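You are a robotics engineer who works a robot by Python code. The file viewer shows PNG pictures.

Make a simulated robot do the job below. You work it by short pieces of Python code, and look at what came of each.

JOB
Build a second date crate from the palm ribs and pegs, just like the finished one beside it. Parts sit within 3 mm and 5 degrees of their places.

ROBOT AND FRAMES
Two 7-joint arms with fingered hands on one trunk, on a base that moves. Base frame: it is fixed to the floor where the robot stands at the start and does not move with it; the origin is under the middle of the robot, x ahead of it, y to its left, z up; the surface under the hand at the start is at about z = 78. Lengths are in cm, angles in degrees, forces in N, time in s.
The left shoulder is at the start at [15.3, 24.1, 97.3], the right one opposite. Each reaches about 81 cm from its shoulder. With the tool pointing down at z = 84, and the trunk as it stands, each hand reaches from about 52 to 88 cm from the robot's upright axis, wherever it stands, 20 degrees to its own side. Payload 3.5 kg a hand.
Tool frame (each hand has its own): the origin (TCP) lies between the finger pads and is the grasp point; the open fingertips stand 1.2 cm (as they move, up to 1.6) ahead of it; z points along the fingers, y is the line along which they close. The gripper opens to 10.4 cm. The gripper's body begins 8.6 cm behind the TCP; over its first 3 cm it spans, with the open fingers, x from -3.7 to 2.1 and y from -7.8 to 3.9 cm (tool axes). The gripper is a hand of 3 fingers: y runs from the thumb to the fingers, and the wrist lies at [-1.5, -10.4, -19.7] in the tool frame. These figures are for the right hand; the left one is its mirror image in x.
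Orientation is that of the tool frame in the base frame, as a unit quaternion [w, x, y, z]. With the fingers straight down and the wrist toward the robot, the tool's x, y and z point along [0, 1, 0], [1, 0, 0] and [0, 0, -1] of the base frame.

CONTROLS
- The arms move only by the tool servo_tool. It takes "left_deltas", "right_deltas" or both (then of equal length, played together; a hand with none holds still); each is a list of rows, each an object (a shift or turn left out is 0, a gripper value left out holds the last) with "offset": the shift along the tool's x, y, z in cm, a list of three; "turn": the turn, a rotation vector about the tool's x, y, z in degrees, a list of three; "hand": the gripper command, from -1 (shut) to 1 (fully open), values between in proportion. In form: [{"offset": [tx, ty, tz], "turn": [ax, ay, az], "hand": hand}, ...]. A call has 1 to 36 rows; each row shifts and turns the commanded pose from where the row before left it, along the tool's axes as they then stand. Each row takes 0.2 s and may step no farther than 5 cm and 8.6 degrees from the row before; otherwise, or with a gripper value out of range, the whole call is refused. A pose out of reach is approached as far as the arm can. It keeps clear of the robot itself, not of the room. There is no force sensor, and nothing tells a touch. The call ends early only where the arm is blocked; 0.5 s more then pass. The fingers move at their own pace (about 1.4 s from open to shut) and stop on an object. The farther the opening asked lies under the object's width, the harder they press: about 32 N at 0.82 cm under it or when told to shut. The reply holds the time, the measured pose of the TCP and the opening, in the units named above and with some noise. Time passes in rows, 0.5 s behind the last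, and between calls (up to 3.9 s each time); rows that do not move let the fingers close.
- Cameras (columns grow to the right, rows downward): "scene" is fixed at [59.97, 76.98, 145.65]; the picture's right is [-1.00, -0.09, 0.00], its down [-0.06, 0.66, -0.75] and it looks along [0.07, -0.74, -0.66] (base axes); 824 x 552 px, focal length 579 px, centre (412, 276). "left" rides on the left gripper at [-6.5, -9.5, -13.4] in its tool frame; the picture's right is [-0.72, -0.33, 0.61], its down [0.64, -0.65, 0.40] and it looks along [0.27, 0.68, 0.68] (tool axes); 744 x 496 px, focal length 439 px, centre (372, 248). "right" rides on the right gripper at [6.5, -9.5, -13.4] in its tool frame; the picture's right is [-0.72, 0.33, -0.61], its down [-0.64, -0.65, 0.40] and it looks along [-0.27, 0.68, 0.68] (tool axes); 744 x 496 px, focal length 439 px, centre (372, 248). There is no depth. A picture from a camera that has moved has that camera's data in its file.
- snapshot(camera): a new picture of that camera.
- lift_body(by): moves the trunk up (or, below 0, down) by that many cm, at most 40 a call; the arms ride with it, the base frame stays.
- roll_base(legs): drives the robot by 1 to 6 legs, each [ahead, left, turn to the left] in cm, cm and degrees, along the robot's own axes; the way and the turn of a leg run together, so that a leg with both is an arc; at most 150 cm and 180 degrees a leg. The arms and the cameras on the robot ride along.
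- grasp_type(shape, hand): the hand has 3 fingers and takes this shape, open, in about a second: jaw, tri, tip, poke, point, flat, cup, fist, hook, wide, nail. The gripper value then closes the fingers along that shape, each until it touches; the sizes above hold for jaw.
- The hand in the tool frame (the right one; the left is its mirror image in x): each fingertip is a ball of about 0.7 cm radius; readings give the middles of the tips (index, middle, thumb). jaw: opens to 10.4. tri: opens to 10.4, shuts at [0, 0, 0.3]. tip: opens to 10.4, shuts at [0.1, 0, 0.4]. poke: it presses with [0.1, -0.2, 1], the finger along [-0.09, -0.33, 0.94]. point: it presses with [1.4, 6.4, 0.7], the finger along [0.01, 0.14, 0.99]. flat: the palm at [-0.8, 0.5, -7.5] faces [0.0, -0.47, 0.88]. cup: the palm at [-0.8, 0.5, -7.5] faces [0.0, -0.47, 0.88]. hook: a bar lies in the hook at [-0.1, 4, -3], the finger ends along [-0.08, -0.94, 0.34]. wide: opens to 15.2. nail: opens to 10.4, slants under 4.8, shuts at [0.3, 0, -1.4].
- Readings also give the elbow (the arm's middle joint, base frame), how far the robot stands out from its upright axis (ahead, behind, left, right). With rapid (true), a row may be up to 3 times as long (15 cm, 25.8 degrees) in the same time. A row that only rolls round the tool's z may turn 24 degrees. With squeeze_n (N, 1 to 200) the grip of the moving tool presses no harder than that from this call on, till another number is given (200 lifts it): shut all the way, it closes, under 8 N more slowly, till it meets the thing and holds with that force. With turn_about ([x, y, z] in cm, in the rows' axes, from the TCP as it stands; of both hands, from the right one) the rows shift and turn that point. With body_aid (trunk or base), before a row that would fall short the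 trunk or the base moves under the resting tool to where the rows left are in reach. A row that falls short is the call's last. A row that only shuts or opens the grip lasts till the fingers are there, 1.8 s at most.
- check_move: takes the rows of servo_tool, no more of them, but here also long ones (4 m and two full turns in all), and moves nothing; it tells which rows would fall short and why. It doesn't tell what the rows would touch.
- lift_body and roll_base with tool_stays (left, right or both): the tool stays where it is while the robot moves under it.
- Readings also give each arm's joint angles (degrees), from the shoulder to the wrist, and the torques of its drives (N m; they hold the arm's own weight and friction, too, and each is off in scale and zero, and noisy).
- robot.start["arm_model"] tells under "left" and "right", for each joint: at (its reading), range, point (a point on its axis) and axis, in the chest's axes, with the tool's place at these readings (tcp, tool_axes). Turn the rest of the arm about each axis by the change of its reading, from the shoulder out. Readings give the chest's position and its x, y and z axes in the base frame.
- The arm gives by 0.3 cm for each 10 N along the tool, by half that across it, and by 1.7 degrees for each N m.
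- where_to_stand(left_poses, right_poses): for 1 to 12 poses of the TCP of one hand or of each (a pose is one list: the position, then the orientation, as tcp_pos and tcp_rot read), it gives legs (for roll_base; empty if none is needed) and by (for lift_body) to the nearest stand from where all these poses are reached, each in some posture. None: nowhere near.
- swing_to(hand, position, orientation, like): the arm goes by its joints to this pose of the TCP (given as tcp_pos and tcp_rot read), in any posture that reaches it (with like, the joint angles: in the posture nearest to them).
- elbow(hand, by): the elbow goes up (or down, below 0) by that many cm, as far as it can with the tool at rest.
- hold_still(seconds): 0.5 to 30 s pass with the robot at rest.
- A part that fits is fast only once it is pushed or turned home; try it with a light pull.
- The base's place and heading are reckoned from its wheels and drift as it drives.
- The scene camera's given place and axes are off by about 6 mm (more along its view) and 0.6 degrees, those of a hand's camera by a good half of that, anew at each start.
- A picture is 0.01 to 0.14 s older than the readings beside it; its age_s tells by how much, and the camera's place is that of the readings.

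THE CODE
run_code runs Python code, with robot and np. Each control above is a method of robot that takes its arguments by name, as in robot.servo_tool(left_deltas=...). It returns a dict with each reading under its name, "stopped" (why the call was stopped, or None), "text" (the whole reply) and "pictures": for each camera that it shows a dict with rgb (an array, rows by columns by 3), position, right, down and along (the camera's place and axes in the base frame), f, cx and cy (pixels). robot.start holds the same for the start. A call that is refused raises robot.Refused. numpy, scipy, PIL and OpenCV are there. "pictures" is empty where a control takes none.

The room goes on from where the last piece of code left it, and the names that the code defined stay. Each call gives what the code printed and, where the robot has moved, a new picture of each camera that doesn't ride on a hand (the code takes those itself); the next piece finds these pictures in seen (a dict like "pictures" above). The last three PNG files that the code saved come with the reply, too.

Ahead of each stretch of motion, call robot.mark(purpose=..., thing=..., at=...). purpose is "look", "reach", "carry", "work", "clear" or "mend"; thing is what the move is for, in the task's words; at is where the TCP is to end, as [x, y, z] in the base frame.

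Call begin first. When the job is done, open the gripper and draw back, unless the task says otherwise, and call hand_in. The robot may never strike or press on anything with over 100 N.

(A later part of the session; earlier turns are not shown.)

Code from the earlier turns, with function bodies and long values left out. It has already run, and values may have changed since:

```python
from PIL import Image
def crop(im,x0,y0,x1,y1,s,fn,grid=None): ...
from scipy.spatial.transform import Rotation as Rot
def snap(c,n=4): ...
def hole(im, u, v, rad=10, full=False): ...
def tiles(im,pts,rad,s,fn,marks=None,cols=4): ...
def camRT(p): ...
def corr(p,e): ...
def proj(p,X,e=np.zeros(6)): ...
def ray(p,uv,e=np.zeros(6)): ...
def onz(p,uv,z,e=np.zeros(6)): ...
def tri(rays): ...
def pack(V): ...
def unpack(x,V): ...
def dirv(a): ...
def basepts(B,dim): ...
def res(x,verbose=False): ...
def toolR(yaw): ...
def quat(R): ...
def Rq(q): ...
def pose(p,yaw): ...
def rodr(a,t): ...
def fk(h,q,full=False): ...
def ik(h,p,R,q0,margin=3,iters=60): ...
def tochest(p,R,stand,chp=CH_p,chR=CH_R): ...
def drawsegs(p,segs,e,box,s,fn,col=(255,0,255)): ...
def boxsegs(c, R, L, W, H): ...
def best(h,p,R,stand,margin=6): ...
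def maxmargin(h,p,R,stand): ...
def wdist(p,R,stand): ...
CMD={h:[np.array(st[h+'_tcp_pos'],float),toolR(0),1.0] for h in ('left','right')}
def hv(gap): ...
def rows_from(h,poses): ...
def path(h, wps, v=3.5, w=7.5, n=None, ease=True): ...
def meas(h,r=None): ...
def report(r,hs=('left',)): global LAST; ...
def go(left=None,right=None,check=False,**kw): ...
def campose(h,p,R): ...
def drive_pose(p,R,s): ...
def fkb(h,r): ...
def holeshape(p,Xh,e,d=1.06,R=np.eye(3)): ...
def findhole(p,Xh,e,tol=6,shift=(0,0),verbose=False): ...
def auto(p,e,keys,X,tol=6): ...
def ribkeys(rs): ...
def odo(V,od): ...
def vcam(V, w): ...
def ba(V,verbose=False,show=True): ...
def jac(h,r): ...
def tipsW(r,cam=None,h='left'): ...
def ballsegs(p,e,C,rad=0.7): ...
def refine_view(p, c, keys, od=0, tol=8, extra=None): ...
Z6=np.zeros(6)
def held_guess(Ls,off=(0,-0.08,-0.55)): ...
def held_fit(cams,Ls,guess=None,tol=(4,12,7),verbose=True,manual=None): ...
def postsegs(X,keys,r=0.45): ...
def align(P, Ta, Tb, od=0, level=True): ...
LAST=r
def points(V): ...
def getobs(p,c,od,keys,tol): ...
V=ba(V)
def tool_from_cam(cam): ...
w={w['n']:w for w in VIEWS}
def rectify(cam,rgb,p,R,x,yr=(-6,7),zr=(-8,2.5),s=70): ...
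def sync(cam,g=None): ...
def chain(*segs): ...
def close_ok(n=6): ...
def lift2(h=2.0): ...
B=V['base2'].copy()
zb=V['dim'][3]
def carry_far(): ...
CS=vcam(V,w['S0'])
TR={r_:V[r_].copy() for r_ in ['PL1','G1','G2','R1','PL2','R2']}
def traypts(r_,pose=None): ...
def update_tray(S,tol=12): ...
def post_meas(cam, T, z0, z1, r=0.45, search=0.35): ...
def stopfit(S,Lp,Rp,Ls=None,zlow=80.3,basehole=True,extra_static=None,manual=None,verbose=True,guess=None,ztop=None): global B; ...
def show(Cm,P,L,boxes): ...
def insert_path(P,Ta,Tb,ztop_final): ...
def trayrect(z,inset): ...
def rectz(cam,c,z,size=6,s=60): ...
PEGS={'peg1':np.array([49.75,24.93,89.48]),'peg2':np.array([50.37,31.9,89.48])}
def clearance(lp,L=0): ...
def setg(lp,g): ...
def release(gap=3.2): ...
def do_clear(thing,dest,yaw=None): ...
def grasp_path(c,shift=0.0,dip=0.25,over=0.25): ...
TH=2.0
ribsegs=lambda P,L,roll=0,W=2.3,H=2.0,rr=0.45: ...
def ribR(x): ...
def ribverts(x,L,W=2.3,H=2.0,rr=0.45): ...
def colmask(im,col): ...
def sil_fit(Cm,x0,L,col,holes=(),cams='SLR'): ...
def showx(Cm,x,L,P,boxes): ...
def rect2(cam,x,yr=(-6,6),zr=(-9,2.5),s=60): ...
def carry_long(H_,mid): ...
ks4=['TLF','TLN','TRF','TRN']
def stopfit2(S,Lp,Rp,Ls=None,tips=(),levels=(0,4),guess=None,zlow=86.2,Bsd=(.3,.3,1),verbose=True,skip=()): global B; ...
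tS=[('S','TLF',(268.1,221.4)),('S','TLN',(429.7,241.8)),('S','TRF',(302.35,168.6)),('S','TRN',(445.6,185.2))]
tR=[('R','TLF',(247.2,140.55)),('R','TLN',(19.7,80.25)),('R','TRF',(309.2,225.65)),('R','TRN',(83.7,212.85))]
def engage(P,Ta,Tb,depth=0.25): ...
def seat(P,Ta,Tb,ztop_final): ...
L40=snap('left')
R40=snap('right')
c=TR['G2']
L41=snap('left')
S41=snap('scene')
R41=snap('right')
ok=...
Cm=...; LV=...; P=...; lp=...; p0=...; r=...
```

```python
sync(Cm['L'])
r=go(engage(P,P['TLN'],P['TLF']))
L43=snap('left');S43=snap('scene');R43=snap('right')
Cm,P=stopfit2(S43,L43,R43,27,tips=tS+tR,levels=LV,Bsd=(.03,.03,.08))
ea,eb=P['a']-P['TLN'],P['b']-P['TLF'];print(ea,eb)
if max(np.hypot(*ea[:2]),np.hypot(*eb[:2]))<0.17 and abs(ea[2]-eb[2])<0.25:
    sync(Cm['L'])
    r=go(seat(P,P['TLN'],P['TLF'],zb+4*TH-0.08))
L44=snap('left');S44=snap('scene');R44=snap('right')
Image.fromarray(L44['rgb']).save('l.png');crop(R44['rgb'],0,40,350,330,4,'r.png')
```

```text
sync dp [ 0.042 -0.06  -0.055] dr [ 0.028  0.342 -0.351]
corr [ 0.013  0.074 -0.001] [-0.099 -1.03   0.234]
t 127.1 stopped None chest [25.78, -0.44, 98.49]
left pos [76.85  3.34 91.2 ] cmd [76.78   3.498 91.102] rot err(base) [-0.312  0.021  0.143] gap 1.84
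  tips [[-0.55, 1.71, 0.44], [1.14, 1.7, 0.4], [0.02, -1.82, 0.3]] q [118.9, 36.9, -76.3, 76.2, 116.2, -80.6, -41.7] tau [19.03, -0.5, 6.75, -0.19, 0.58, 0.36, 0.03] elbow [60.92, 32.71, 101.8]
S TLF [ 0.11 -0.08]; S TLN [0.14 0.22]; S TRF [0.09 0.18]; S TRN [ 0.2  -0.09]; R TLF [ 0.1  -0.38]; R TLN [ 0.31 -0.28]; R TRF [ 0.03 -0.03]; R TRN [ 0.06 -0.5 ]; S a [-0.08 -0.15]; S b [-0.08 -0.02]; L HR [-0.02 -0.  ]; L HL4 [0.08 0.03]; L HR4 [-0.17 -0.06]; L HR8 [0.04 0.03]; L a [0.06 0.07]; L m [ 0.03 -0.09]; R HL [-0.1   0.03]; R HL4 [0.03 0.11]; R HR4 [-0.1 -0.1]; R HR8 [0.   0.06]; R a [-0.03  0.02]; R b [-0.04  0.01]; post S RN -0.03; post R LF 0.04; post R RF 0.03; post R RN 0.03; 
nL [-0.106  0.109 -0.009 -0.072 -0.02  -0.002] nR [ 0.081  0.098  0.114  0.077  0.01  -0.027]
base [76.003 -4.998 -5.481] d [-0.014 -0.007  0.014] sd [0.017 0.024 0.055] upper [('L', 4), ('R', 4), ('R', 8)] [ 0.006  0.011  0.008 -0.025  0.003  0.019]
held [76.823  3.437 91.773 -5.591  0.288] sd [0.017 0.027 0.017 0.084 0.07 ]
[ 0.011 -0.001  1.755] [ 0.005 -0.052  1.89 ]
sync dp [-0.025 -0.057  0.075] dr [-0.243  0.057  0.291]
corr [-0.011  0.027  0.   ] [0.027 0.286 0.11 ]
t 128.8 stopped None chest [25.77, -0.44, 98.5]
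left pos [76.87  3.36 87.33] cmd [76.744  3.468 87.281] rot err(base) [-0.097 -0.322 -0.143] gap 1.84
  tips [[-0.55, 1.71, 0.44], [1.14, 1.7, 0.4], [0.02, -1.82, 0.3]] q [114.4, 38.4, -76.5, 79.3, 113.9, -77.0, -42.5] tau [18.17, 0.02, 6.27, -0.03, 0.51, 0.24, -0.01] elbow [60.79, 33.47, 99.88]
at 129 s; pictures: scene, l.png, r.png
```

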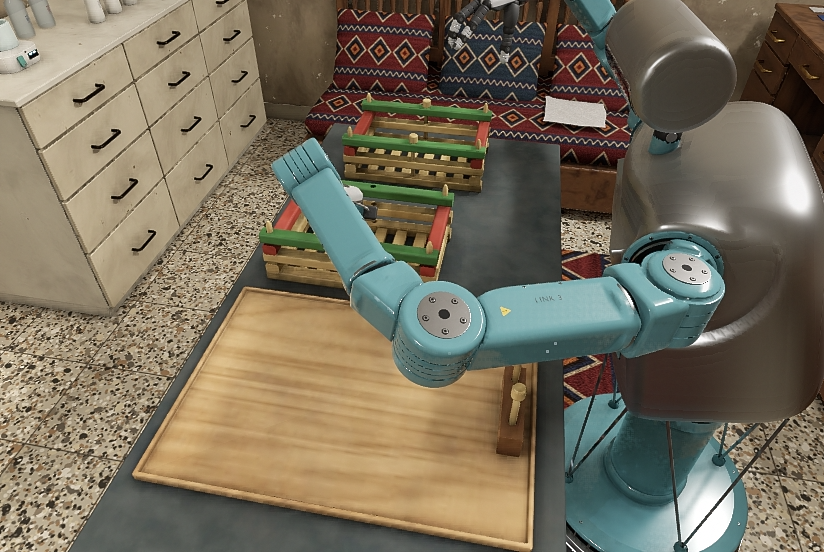

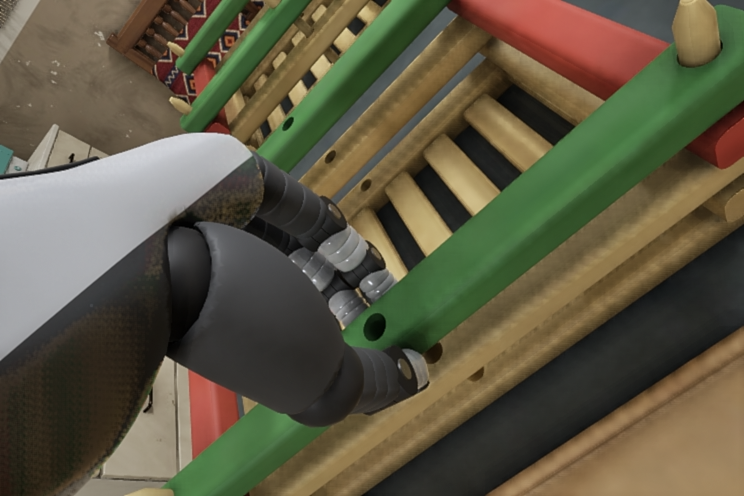

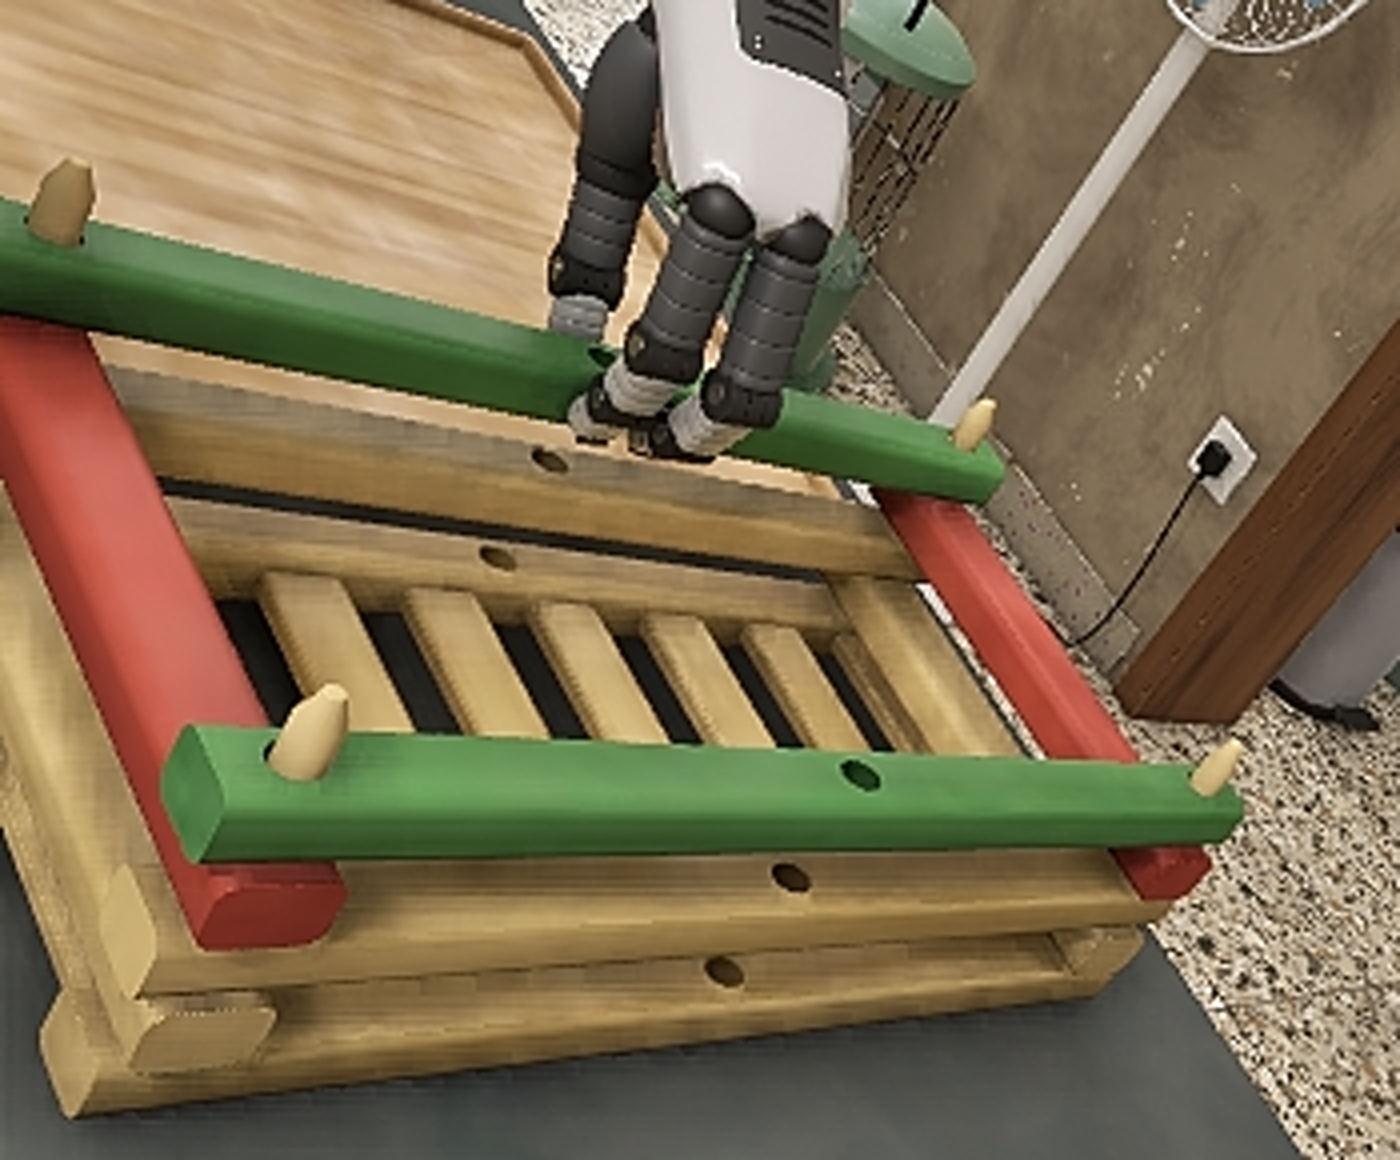

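```python
def pegsegs(top,ax=np.array([0,0,1.]),rh=1.0,hh=1.6,rs=0.45,Ls=6.7,cam=None):
    a=np.cross(ax,[0,1,0]);a/=np.linalg.norm(a);b=np.cross(ax,a);th=np.linspace(0,2*np.pi,33);s=[]
    for d,r_ in ((0,rh),(hh,rh),(Ls,rs)): s.append([top-ax*d+r_*(a*np.cos(t)+b*np.sin(t)) for t in th])
    if cam is not None:
        n=np.cross(top-cam['position'],ax);n/=np.linalg.norm(n)
        for sg in (-1,1): s.append([top-ax*d+sg*rs*n for d in (hh,Ls)]);s.append([top-ax*d+sg*rh*n for d in (0,hh)])
    return s
cL1=vcam(V,w['L1']);cL4=vcam(V,w['L4']);cL0=vcam(V,w['L0'])
print(tri([ray(CS,(521.9,346.2)),ray(cL0,(657.8,260)),ray(cL1,(640,368)),ray(cL4,(463,369))]),tri([ray(CS,(519.3,388.4)),ray(cL0,(568,314))]))
def pv(cam,box,s,fn):
    drawsegs(cam,sum([pegsegs(t,cam=cam) for t in PEGS.values()],[]),Z6,box,s,fn)
pv(cL0,(540,235,720,365),6,'a.png');pv(dict(CS,rgb=S44['rgb']),(495,335,540,440),10,'b.png');pv(cL4,(360,250,680,490),3,'c.png')
```

```text
[49.744 24.988 89.474] [50.389 31.971 89.524]
at 129 s; pictures: a.png, b.png, c.png
```

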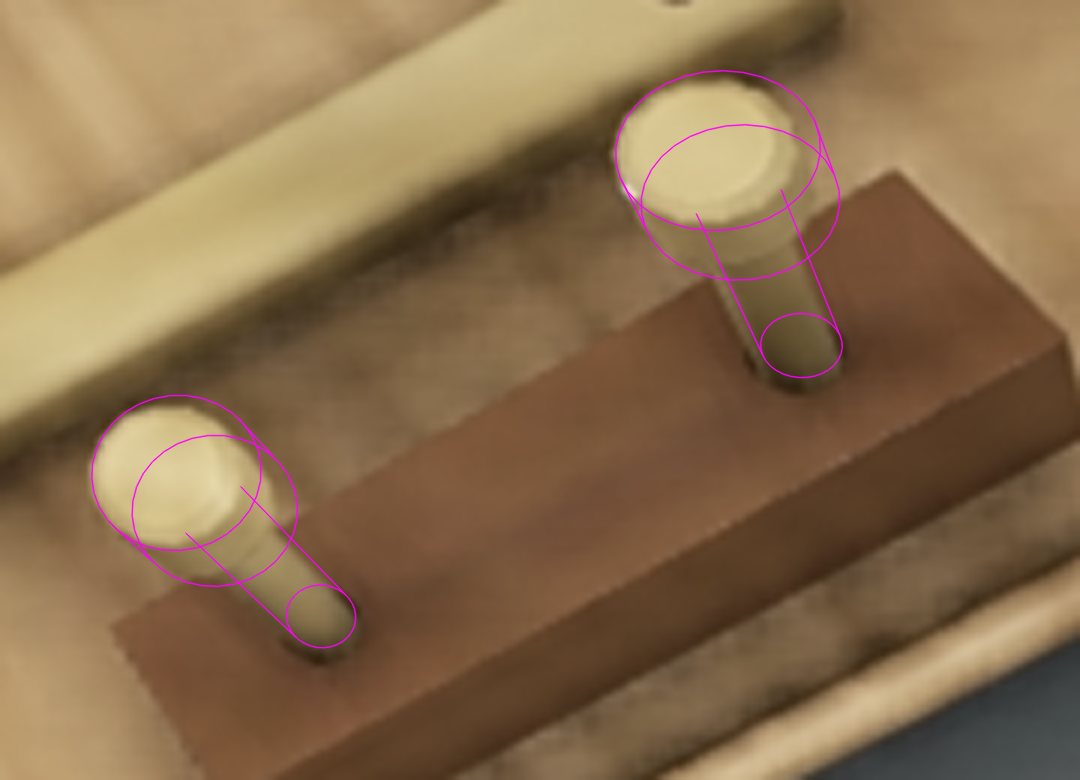

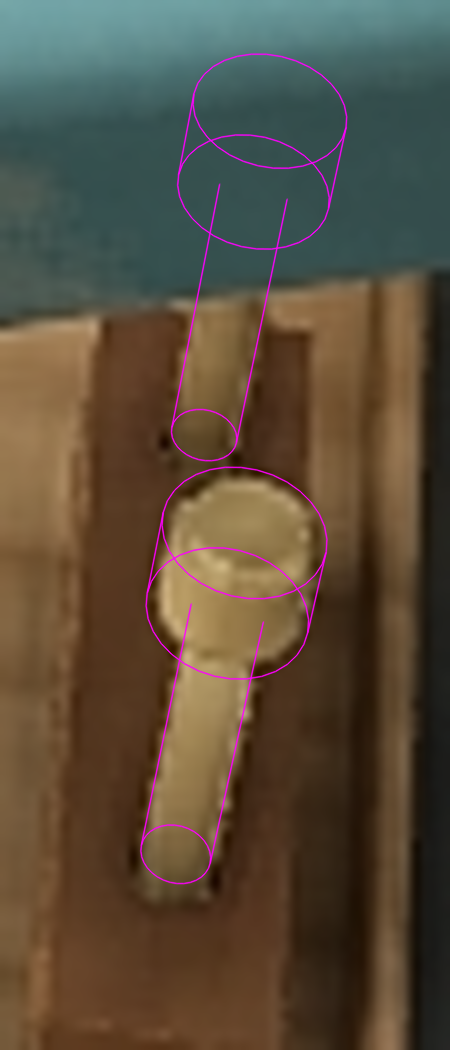

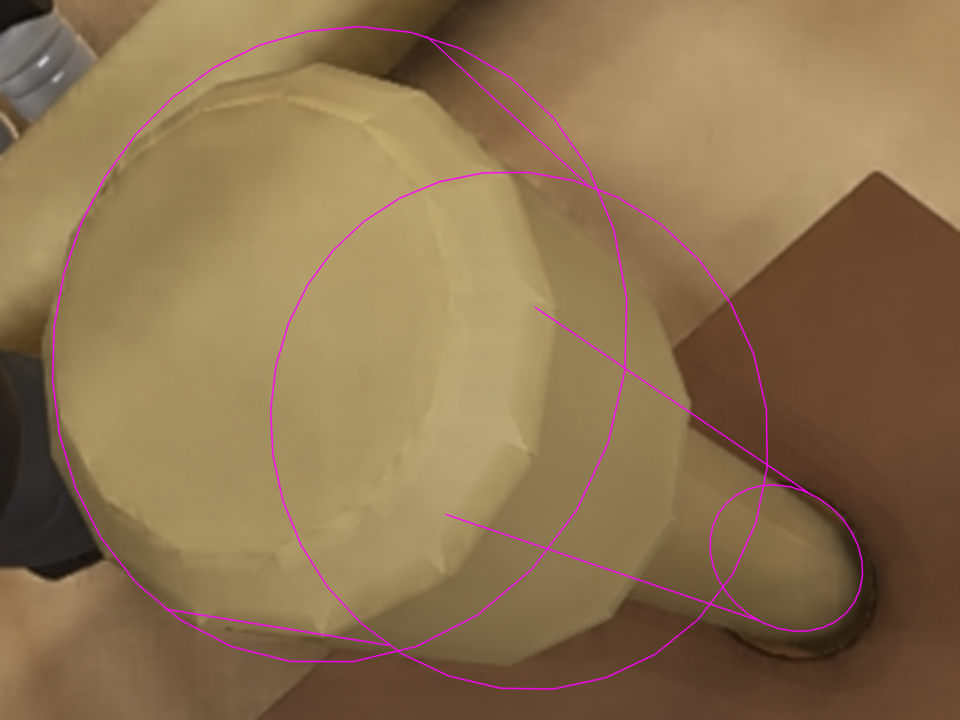

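```python
PEGS={'peg1':np.array([49.80,25.03,89.47]),'peg2':np.array([50.40,31.97,89.47])}
chp=np.array(LAST['chest position']);chR=np.array(LAST['chest axes']).T
def ikw(p,yaw,q0,margin=3):
    return ik('left',chR.T@(np.array(p)-chp),chR.T@toolR(yaw),q0,margin,80)
q0=np.array(LAST['left_joint angles'])
for yaw in (-80,-95,-110,-125):
    for nm,p in (('peg1',[49.8,25,88.9]),('peg1up',[49.8,25,95]),('mid',[60,20,101]),('peg2',[50.4,32,88.9]),('peg2up',[50.4,32,95]),('HR',[75.2,-13.4,100]),('HL',[76.8,3.4,100])):
        q,e=ikw(p,yaw,np.array([128,100,-76,135,136,-84,-40.]) if 'peg' in nm else q0)
        print(yaw,nm,q.round(),round(e,2))
```

```text
-80 peg1 [135. 108. -79. 141. 132. -84. -27.] 0.82
-80 peg1up [134. 101. -65. 136. 139. -90. -19.] 0.0
-80 mid [133.  74. -65. 114. 129. -92. -13.] 0.01
-80 peg2 [129. 117. -75. 133. 133. -91. -43.] 0.0
-80 peg2up [ 133.  109.  -66.  126.  139. -100.  -32.] 0.0
-80 HR [131.   9. -79.  56. 109. -77. -16.] 0.0
-80 HL [129.  35. -76.  74. 113. -83. -22.] 0.0
-95 peg1 [128. 105. -76. 139. 136. -85. -41.] 0.0
-95 peg1up [133.  97. -68. 132. 143. -92. -32.] 0.01
-95 mid [130.  71. -64. 109. 134. -96. -27.] 0.0
-95 peg2 [128. 112. -77. 129. 137. -96. -54.] 0.02
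-95 peg2up [ 133.  105.  -68.  123.  143. -104.  -44.] 0.0
-95 HR [130.   3. -75.  41. 115. -85. -37.] 0.01
-95 HL [128.  31. -73.  64. 119. -91. -40.] 0.0
-110 peg1 [128. 100. -78. 136. 140. -90. -53.] 0.01
-110 peg1up [133.  93. -70. 129. 147. -96. -44.] 0.01
-110 mid [ 128.   67.  -63.  104.  139. -101.  -40.] 0.0
-110 peg2 [ 128.  107.  -79.  126.  139. -101.  -65.] 0.0
-110 peg2up [ 132.  100.  -71.  120.  146. -108.  -55.] 0.0
-110 HR [132.  -9. -74.  15. 119. -98. -62.] 0.39
-110 HL [ 128.   24.  -73.   52.  122. -101.  -57.] 0.01
-125 peg1 [127.  94. -79. 133. 142. -95. -63.] 0.0
-125 peg1up [ 132.   88.  -72.  126.  150. -101.  -55.] 0.0
-125 mid [ 126.   62.  -63.  100.  142. -108.  -51.] 0.0
-125 peg2 [ 127.  102.  -80.  125.  141. -107.  -74.] 0.01
-125 peg2up [ 113.   96.  -55.  119.  149. -112.  -66.] 0.01
-125 HR [ 133.  -14.  -73.    5.  120. -107.  -79.] 2.86
-125 HL [ 130.   16.  -74.   35.  124. -112.  -75.] 0.02
at 129 s; pictures: none, as the robot has not moved
```

```python
p0=CMD['left'][0].copy()
do_clear('second green palm rib',p0+[0,0.8,4.5])
g1=PEGS['peg1'];Rg=toolR(-105)
tg1=g1-Rg[:,0]*0.2-Rg[:,1]*(-0.1)
robot.mark(purpose='reach',thing='first peg',at=[float(tg1[0]),float(tg1[1]),88.9])
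lp=path('left',[([69,15,93],-98,None),([55,23.5,93.6],-103,None),([tg1[0],tg1[1],91.8],-105,None)],v=3.8,w=8)
clearance(lp);print(np.array([a[0] for a in lp]).round(1).tolist())
ck=robot.check_move(left_deltas=rows_from('left',lp));print(ck['text'])
if 'every row is in reach' in ck['text']:
    r=go(lp)
    L45=snap('left');S45=snap('scene');R45=snap('right')
    LV={'L':(4,8),'R':(4,8)}
    Cm,P=stopfit2(S45,L45,R45,None,tips=tS+tR,levels=LV,Bsd=(.05,.05,.1),zlow=89);print(tool_from_cam(Cm['L']))
    _ps=pegsegs
    pegsegs=lambda top,ax=np.array([0,0,1.]),rh=0.9,hh=1.55,rs=0.45,Ls=6.9,cam=None:_ps(top,ax,rh,hh,rs,Ls,cam)
    pv(Cm['L'],(0,0,744,496),2,'a.png')
```

```text
3 rows; clearance 11.3LF 11.5LF 11.5LF
t 130.6 stopped None chest [25.77, -0.44, 98.49]
left pos [76.9   4.23 91.88] cmd [76.744  4.268 91.781] rot err(base) [-0.096 -0.323 -0.258] gap 3.3
  tips [[-0.58, 2.4, 0.46], [1.03, 2.58, 0.37], [-0.01, -2.45, 0.34]] q [118.3, 37.6, -74.0, 76.2, 115.4, -82.6, -41.7] tau [19.15, -0.17, 6.24, 0.14, 0.61, 0.28, 0.05] elbow [60.75, 33.29, 101.49]
12 rows; clearance 10.8LN 9.2LN 8.0LN 7.6LN 7.8LN 8.5LN 9.6LN 8.7peg1 5.8peg1 3.4peg1 2.0peg1 1.6peg1
[[76.0, 5.7, 92.0], [74.4, 8.5, 92.3], [72.4, 11.3, 92.6], [70.2, 13.8, 92.9], [67.8, 16.1, 93.1], [65.1, 18.1, 93.3], [62.1, 20.1, 93.4], [59.0, 21.8, 93.5], [55.9, 23.2, 93.6], [52.8, 24.2, 93.2], [50.5, 24.8, 92.2], [49.6, 25.0, 91.8]]
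every row is in reach
left fingertips at the last pose, as now bent (base frame): [[48.6, 22.9, 91.4], [50.2, 22.3, 91.4], [50.5, 27.4, 91.5]]
t 133.4 stopped None chest [25.87, -0.58, 98.21]
left pos [49.82 24.99 91.74] cmd [49.581 24.985 91.8  ] rot err(base) [ 0.069 -0.356 -0.401] gap 3.3
  tips [[-0.58, 2.4, 0.46], [1.03, 2.58, 0.37], [-0.01, -2.45, 0.34]] q [118.6, 99.1, -61.9, 133.8, 143.6, -90.7, -46.6] tau [3.98, -1.77, 4.03, -2.04, 0.66, 0.22, -0.01] elbow [36.75, 52.72, 98.52]
S TLF [0.01 0.  ]; S TLN [0.08 0.27]; S TRF [-0.03  0.23]; S TRN [ 0.1  -0.06]; R TLF [-0.06 -0.31]; R TLN [ 0.26 -0.11]; R TRF [-0.09 -0.01]; R TRN [ 0.13 -0.4 ]; S HL [ 0.02 -0.02]; S HR [-0.01 -0.07]; S HL4 [0.01 0.02]; S HL8 [ 0.01 -0.04]; S HR8 [ 0.02 -0.14]; L HL [-0.11 -0.02]; L HL4 [0.1  0.04]; R HL [-0.02 -0.04]; R HR [-0.08  0.17]; R HL4 [0.04 0.11]; R HL8 [-0.04  0.04]; R HR4 [-0.01 -0.04]; R HR8 [ 0.03 -0.06]; 
nL [ 0.035  0.014 -0.02   0.013 -0.012  0.036] nR [ 0.083  0.11   0.096  0.074  0.022 -0.029]
base [76.016 -4.981 -5.456] d [0.013 0.017 0.026] sd [0.014 0.02  0.059] upper [('L', 4), ('L', 8), ('R', 4), ('R', 8)] [-0.007  0.032  0.043  0.032 -0.    -0.038 -0.017  0.027]
(array([49.711, 25.132, 91.76 ]), array([[ 0.965, -0.261,  0.005],
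       [-0.261, -0.965,  0.001],
       [ 0.005, -0.002, -1.   ]]))
at 133 s; pictures: scene, a.png
```

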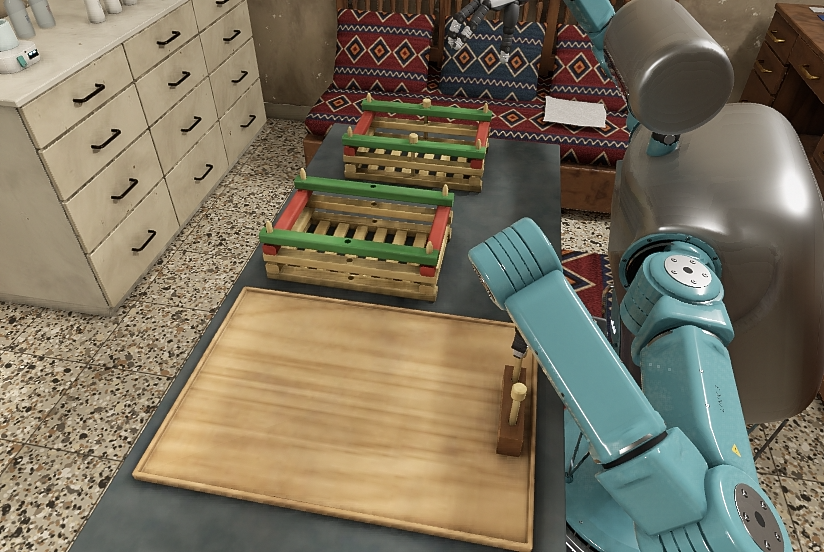

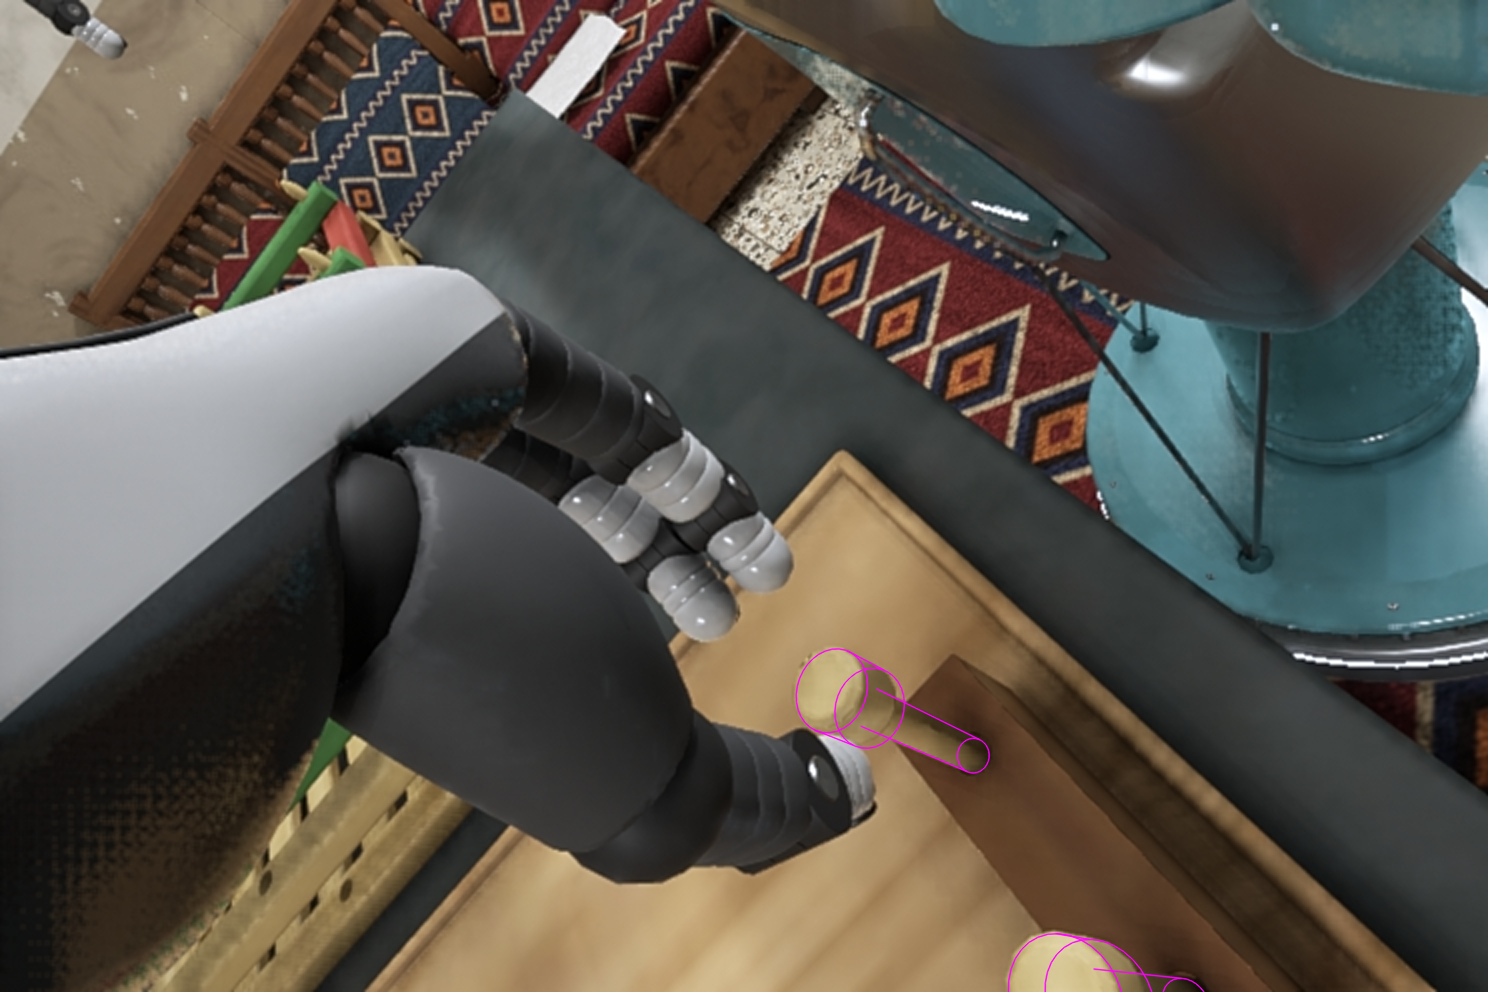

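```python
sync(Cm['L'])
def peg_grasp(g,yaw):
    Rg=toolR(yaw);t=g-Rg[:,0]*0.22-Rg[:,1]*0.08;gg=CMD['left'][2]
    return [(np.array([t[0],t[1],g[2]+dz]),Rg,gg) for dz in (1.4,0.5,-0.25,-0.52)]
r=go(peg_grasp(g1,-105))
p,R,_=CMD['left'];r=go([(p,R,-1.0)],squeeze_n=6)
L46=snap('left');S46=snap('scene')
Image.fromarray(L46['rgb']).save('l.png');crop(L46['rgb'],300,230,560,430,4,'a.png');crop(S46['rgb'],480,320,560,460,6,'b.png')
```

```text
sync dp [ 0.13   0.147 -0.04 ] dr [ 0.047 -0.283 -0.142]
t 134.5 stopped None chest [25.89, -0.42, 98.22]
left pos [49.79 24.99 88.94] cmd [49.608 25.164 88.95 ] rot err(base) [ 0.     0.    -0.174] gap 3.3
  tips [[-0.58, 2.4, 0.46], [1.03, 2.58, 0.37], [-0.01, -2.45, 0.34]] q [120.8, 101.9, -70.1, 136.7, 140.0, -87.6, -49.9] tau [2.87, -0.97, 4.45, -1.46, 0.59, 0.29, 0.01] elbow [35.32, 52.95, 97.58]
t 136.2 stopped None chest [25.89, -0.42, 98.22]
left pos [49.79 25.   88.95] cmd [49.608 25.164 88.95 ] rot err(base) [-0.015 -0.114 -0.174] gap 1.01
  tips [[-0.59, 1.33, 0.44], [1.06, 1.2, 0.4], [-0.02, -1.22, 0.21]] q [120.8, 101.9, -70.1, 136.7, 140.0, -87.6, -49.9] tau [2.93, -0.94, 4.46, -1.61, 0.61, 0.24, 0.0] elbow [35.32, 52.95, 97.58]
at 136 s; pictures: scene, l.png, a.png, b.png
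```

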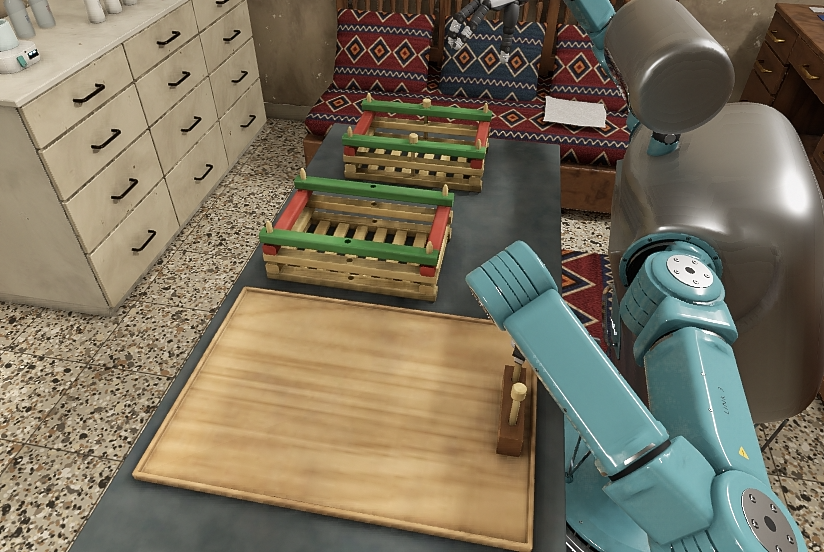

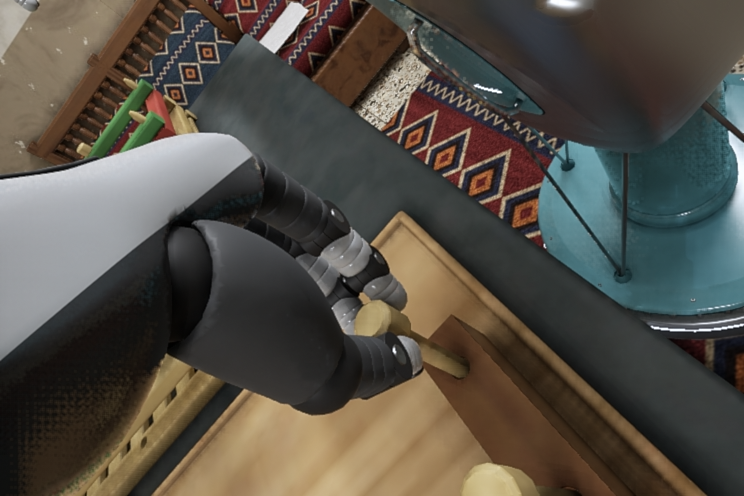

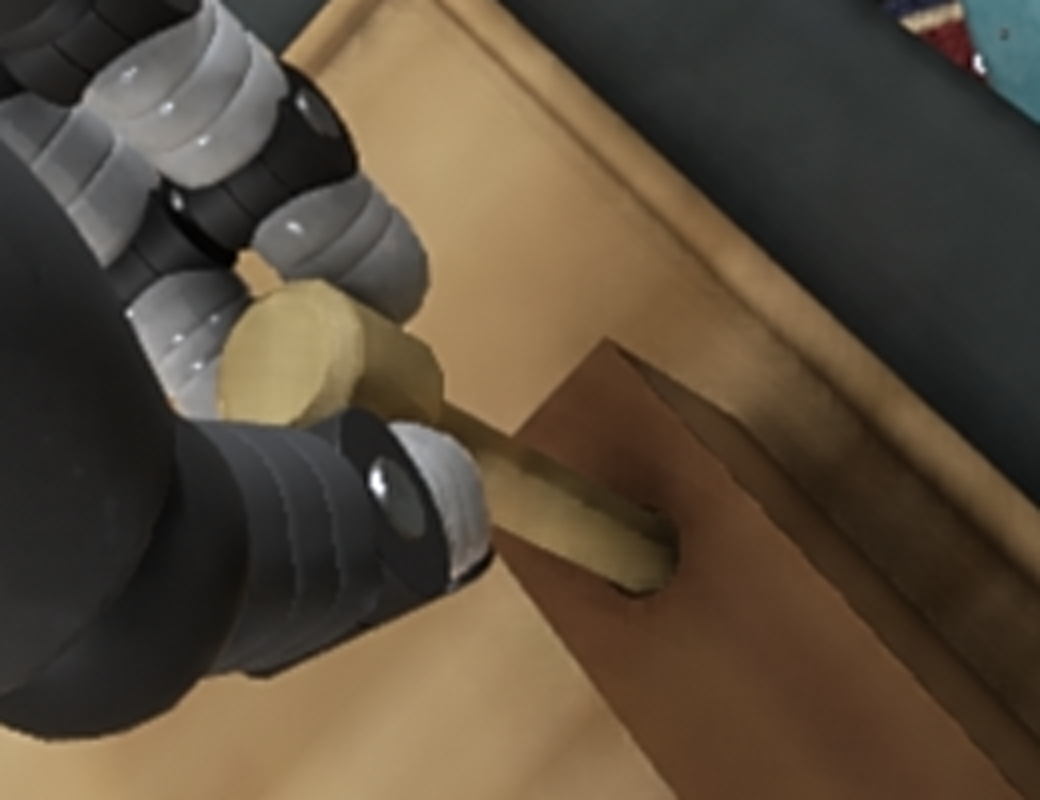

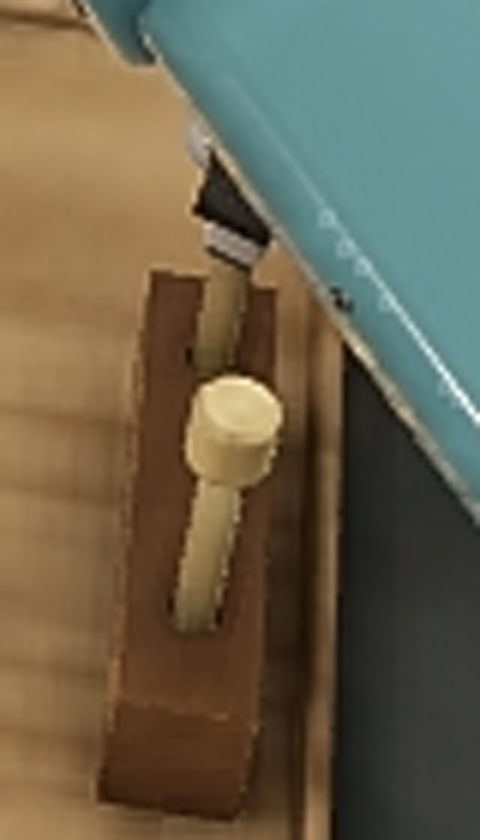

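```python
p,R,_=CMD['left'];XB=basepts(B,V['dim'])
robot.mark(purpose='carry',thing='first peg',at=[float(XB['HR'][0]),float(XB['HR'][1]),89.0])
lp=[(p+[0,0,dz],R,-1.0) for dz in (0.5,1.4,2.6,4.0,5.4,6.3)]
r=go(lp)
L47=snap('left');S47=snap('scene');R47=snap('right')
crop(L47['rgb'],300,230,560,430,4,'a.png',20);crop(S47['rgb'],480,290,560,460,6,'b.png',10)
```

```text
t 137.9 stopped None chest [25.89, -0.41, 98.22]
left pos [49.7  25.08 95.37] cmd [49.608 25.164 95.25 ] rot err(base) [-0.015 -0.114 -0.174] gap 0.94
  tips [[-0.59, 1.33, 0.44], [1.11, 1.22, 0.38], [0.15, -1.23, 0.28]] q [124.8, 94.2, -60.2, 129.4, 147.0, -95.6, -40.0] tau [4.88, -2.52, 4.32, -2.24, 0.66, 0.26, 0.03] elbow [39.31, 52.45, 98.96]
at 138 s; pictures: scene, a.png, b.png
```

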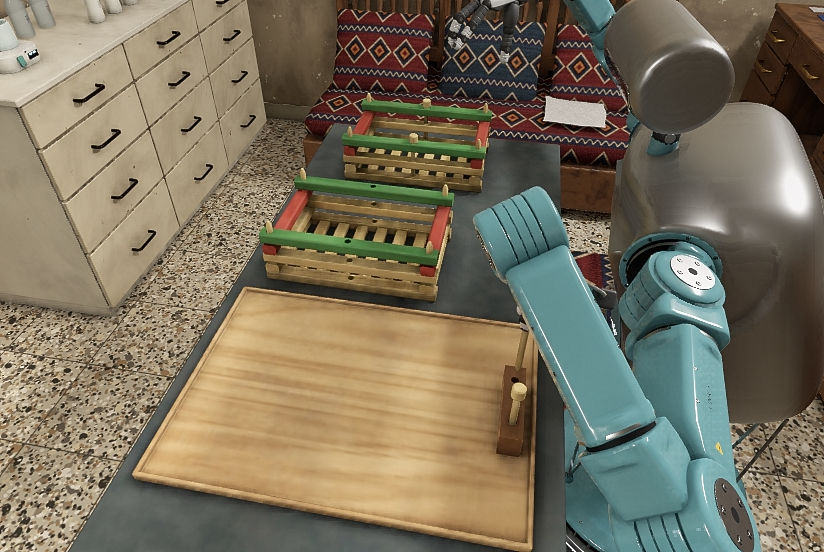

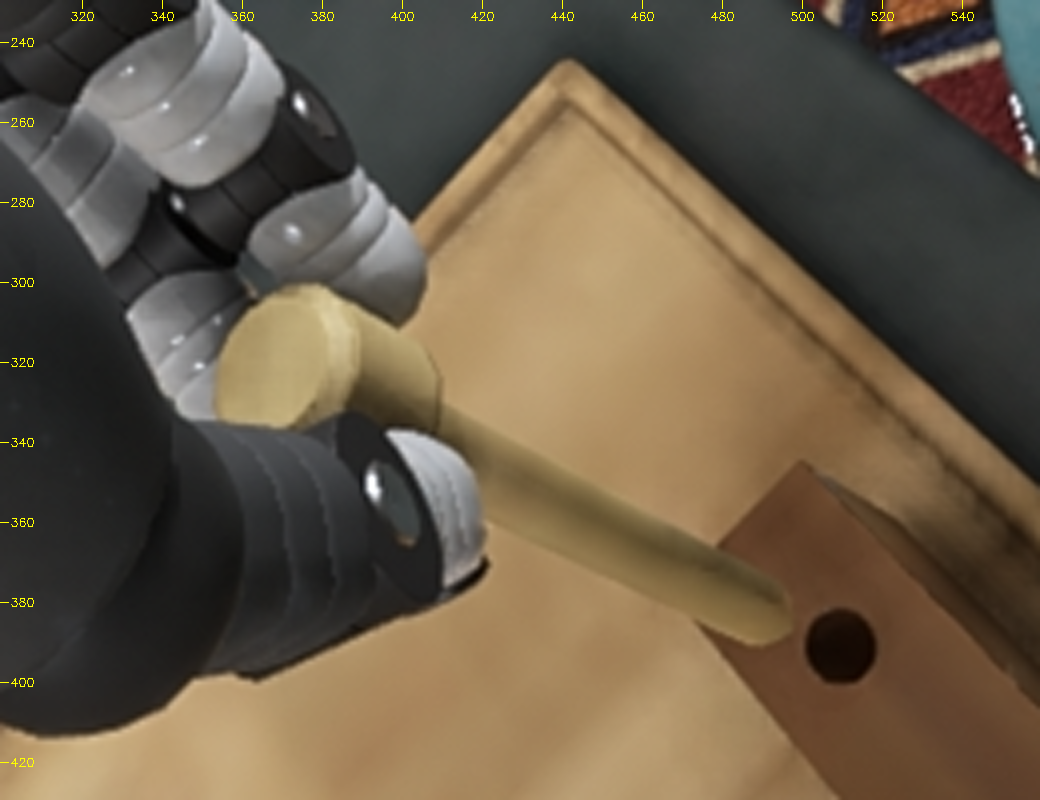

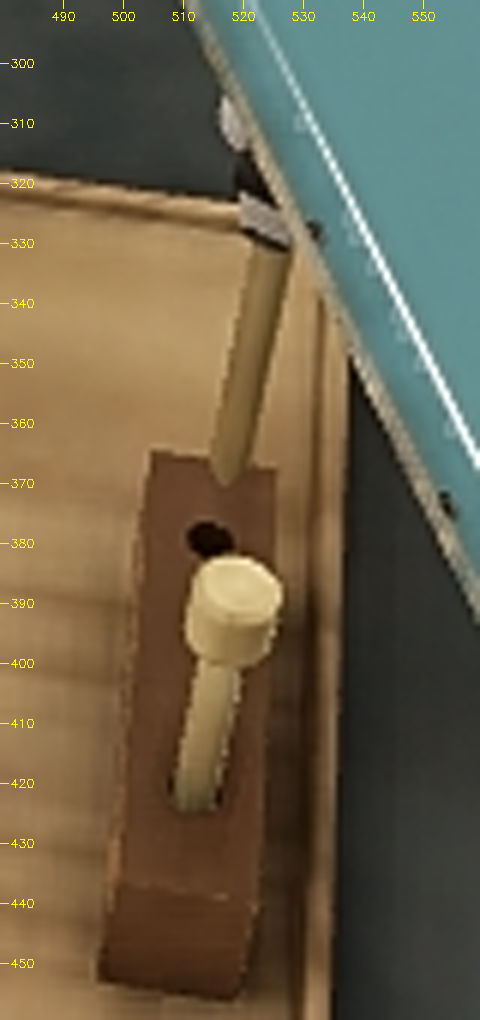

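```python
Cm,P=stopfit2(S47,L47,R47,None,tips=tS+tR,levels=LV,Bsd=(.05,.05,.1),zlow=89,verbose=False)
pt,Rt=tool_from_cam(Cm['L']);tip=tri([ray(CS,(517.6,369.7)),ray(Cm['L'],(494.8,386.3))]);print(pt,tip,Rt.T@(tip-pt))
sync(Cm['L'])
tipT=Rt.T@(tip-pt);H8=P['HR8'];Rp=toolR(-90)
hov=np.r_[H8[:2],H8[2]+1.0]-Rp@tipT;p0=CMD['left'][0].copy()
lp=path('left',[([58,22,100],-102,None),([71,10,101.2],-96,None),(hov+[0,0.6,1.6],-90,None)],v=3.6)
lp=chain(lp,[(hov+[0,0,0.8],Rp,-1.0),(hov+[0,0,0.25],Rp,-1.0),(hov,Rp,-1.0)])
print(np.array([a[0]+a[1]@tipT for a in lp]).round(1).tolist())
ck=robot.check_move(left_deltas=rows_from('left',lp));print(ck['text'])
```

```text
[49.576 25.135 95.344] [49.782 25.202 85.045] [ 0.189 -0.105 10.299]
sync dp [-0.033 -0.029  0.094] dr [0.08  0.02  0.015]
[[51.1, 24.9, 86.0], [53.6, 24.1, 87.7], [56.4, 23.0, 89.2], [59.0, 21.6, 89.8], [61.9, 19.9, 90.2], [64.8, 17.7, 90.5], [67.5, 15.3, 90.7], [69.7, 12.8, 90.9], [71.2, 10.1, 90.9], [72.1, 7.4, 90.9], [73.0, 4.5, 90.9], [73.7, 1.3, 90.9], [74.3, -1.9, 90.8], [74.8, -5.4, 90.8], [75.1, -9.0, 90.7], [75.2, -11.7, 90.6], [75.2, -12.8, 90.6], [75.2, -13.4, 89.8], [75.2, -13.4, 89.2], [75.2, -13.4, 89.0]]
every row is in reach
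left fingertips at the last pose, as now bent (base frame): [[74.5, -15.1, 98.7], [76.2, -15.0, 98.7], [75.2, -12.5, 98.8]]
at 138 s; pictures: scene
```

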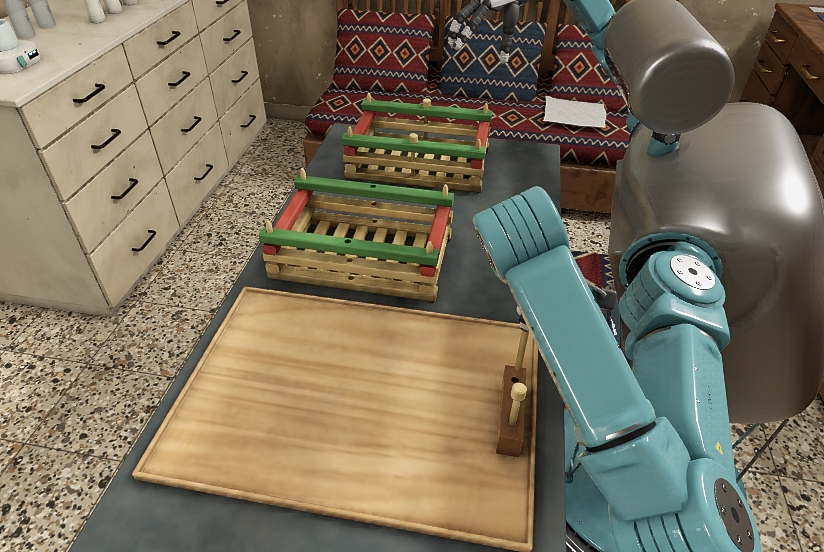

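```python
r=go(lp)
L48=snap('left');S48=snap('scene');R48=snap('right')
Cm,P=stopfit2(S48,L48,R48,None,tips=tS+tR,levels=LV,Bsd=(.05,.05,.1),zlow=89)
pt,Rt=tool_from_cam(Cm['L']);print(pt)
def pegmodel(top,tip,cam):
    ax=(top-tip)/np.linalg.norm(top-tip);s=_ps(top,ax,0.9,1.55,0.45,9.8,cam)
    a=np.cross(ax,[0,1,0]);a/=np.linalg.norm(a);b=np.cross(ax,a)
    s.append([top-ax*10.8+0.2*(a*np.cos(t)+b*np.sin(t)) for t in np.linspace(0,2*np.pi,17)]);return s
def pegshow(Cm,top,tip,boxes):
    for (c,(box,s)),fn in zip(boxes.items(),['a.png','b.png','c.png']): drawsegs(Cm[c],pegmodel(top,tip,Cm[c]),Z6,box,s,fn)
top=pt+Rt@[0.2,0.05,-0.52];tip=pt+Rt@tipT
pegshow(Cm,top,tip,{'L':((330,270,570,440),5),'R':((190,110,320,270),7),'S':((345,105,405,200),10)})
```

```text
t 142.2 stopped None chest [25.92, -0.54, 98.0]
left pos [ 75.07 -13.56  99.2 ] cmd [ 75.004 -13.513  99.256] rot err(base) [ 0.229  0.115 -0.458] gap 0.92
  tips [[-0.59, 1.33, 0.44], [1.11, 1.22, 0.38], [0.04, -1.15, 0.31]] q [129.9, 5.5, -74.7, 48.4, 111.7, -82.6, -29.3] tau [19.94, 1.39, 4.97, 0.06, 0.48, 0.39, 0.03] elbow [61.23, 16.81, 107.65]
S TLF [0.01 0.02]; S TLN [0.09 0.27]; S TRF [-0.04  0.25]; S TRN [ 0.1  -0.06]; R TLF [-0.15 -0.33]; R TLN [ 0.25 -0.23]; R TRF [-0.23 -0.02]; R TRN [ 0.06 -0.53]; S HL [ 0.02 -0.02]; S HR [-0.03 -0.07]; S HL4 [0.03 0.07]; S HL8 [-0.01 -0.05]; S HR8 [-0.   -0.16]; R HL [ 0.02 -0.03]; R HR [0.02 0.17]; R HL4 [0.03 0.07]; R HL8 [-0.07  0.06]; R HR8 [-0.   -0.04]; 
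nL [0. 0. 0. 0. 0. 0.] nR [ 0.07   0.098  0.114  0.055 -0.001 -0.022]
base [76.015 -4.978 -5.451] d [0.    0.006 0.002] sd [0.014 0.02  0.059] upper [('L', 4), ('L', 8), ('R', 4), ('R', 8)] [-0.009  0.032  0.046  0.028 -0.    -0.    -0.008  0.024]
[ 74.967 -13.535  99.236]
at 142 s; pictures: scene, a.png, b.png, c.png
```

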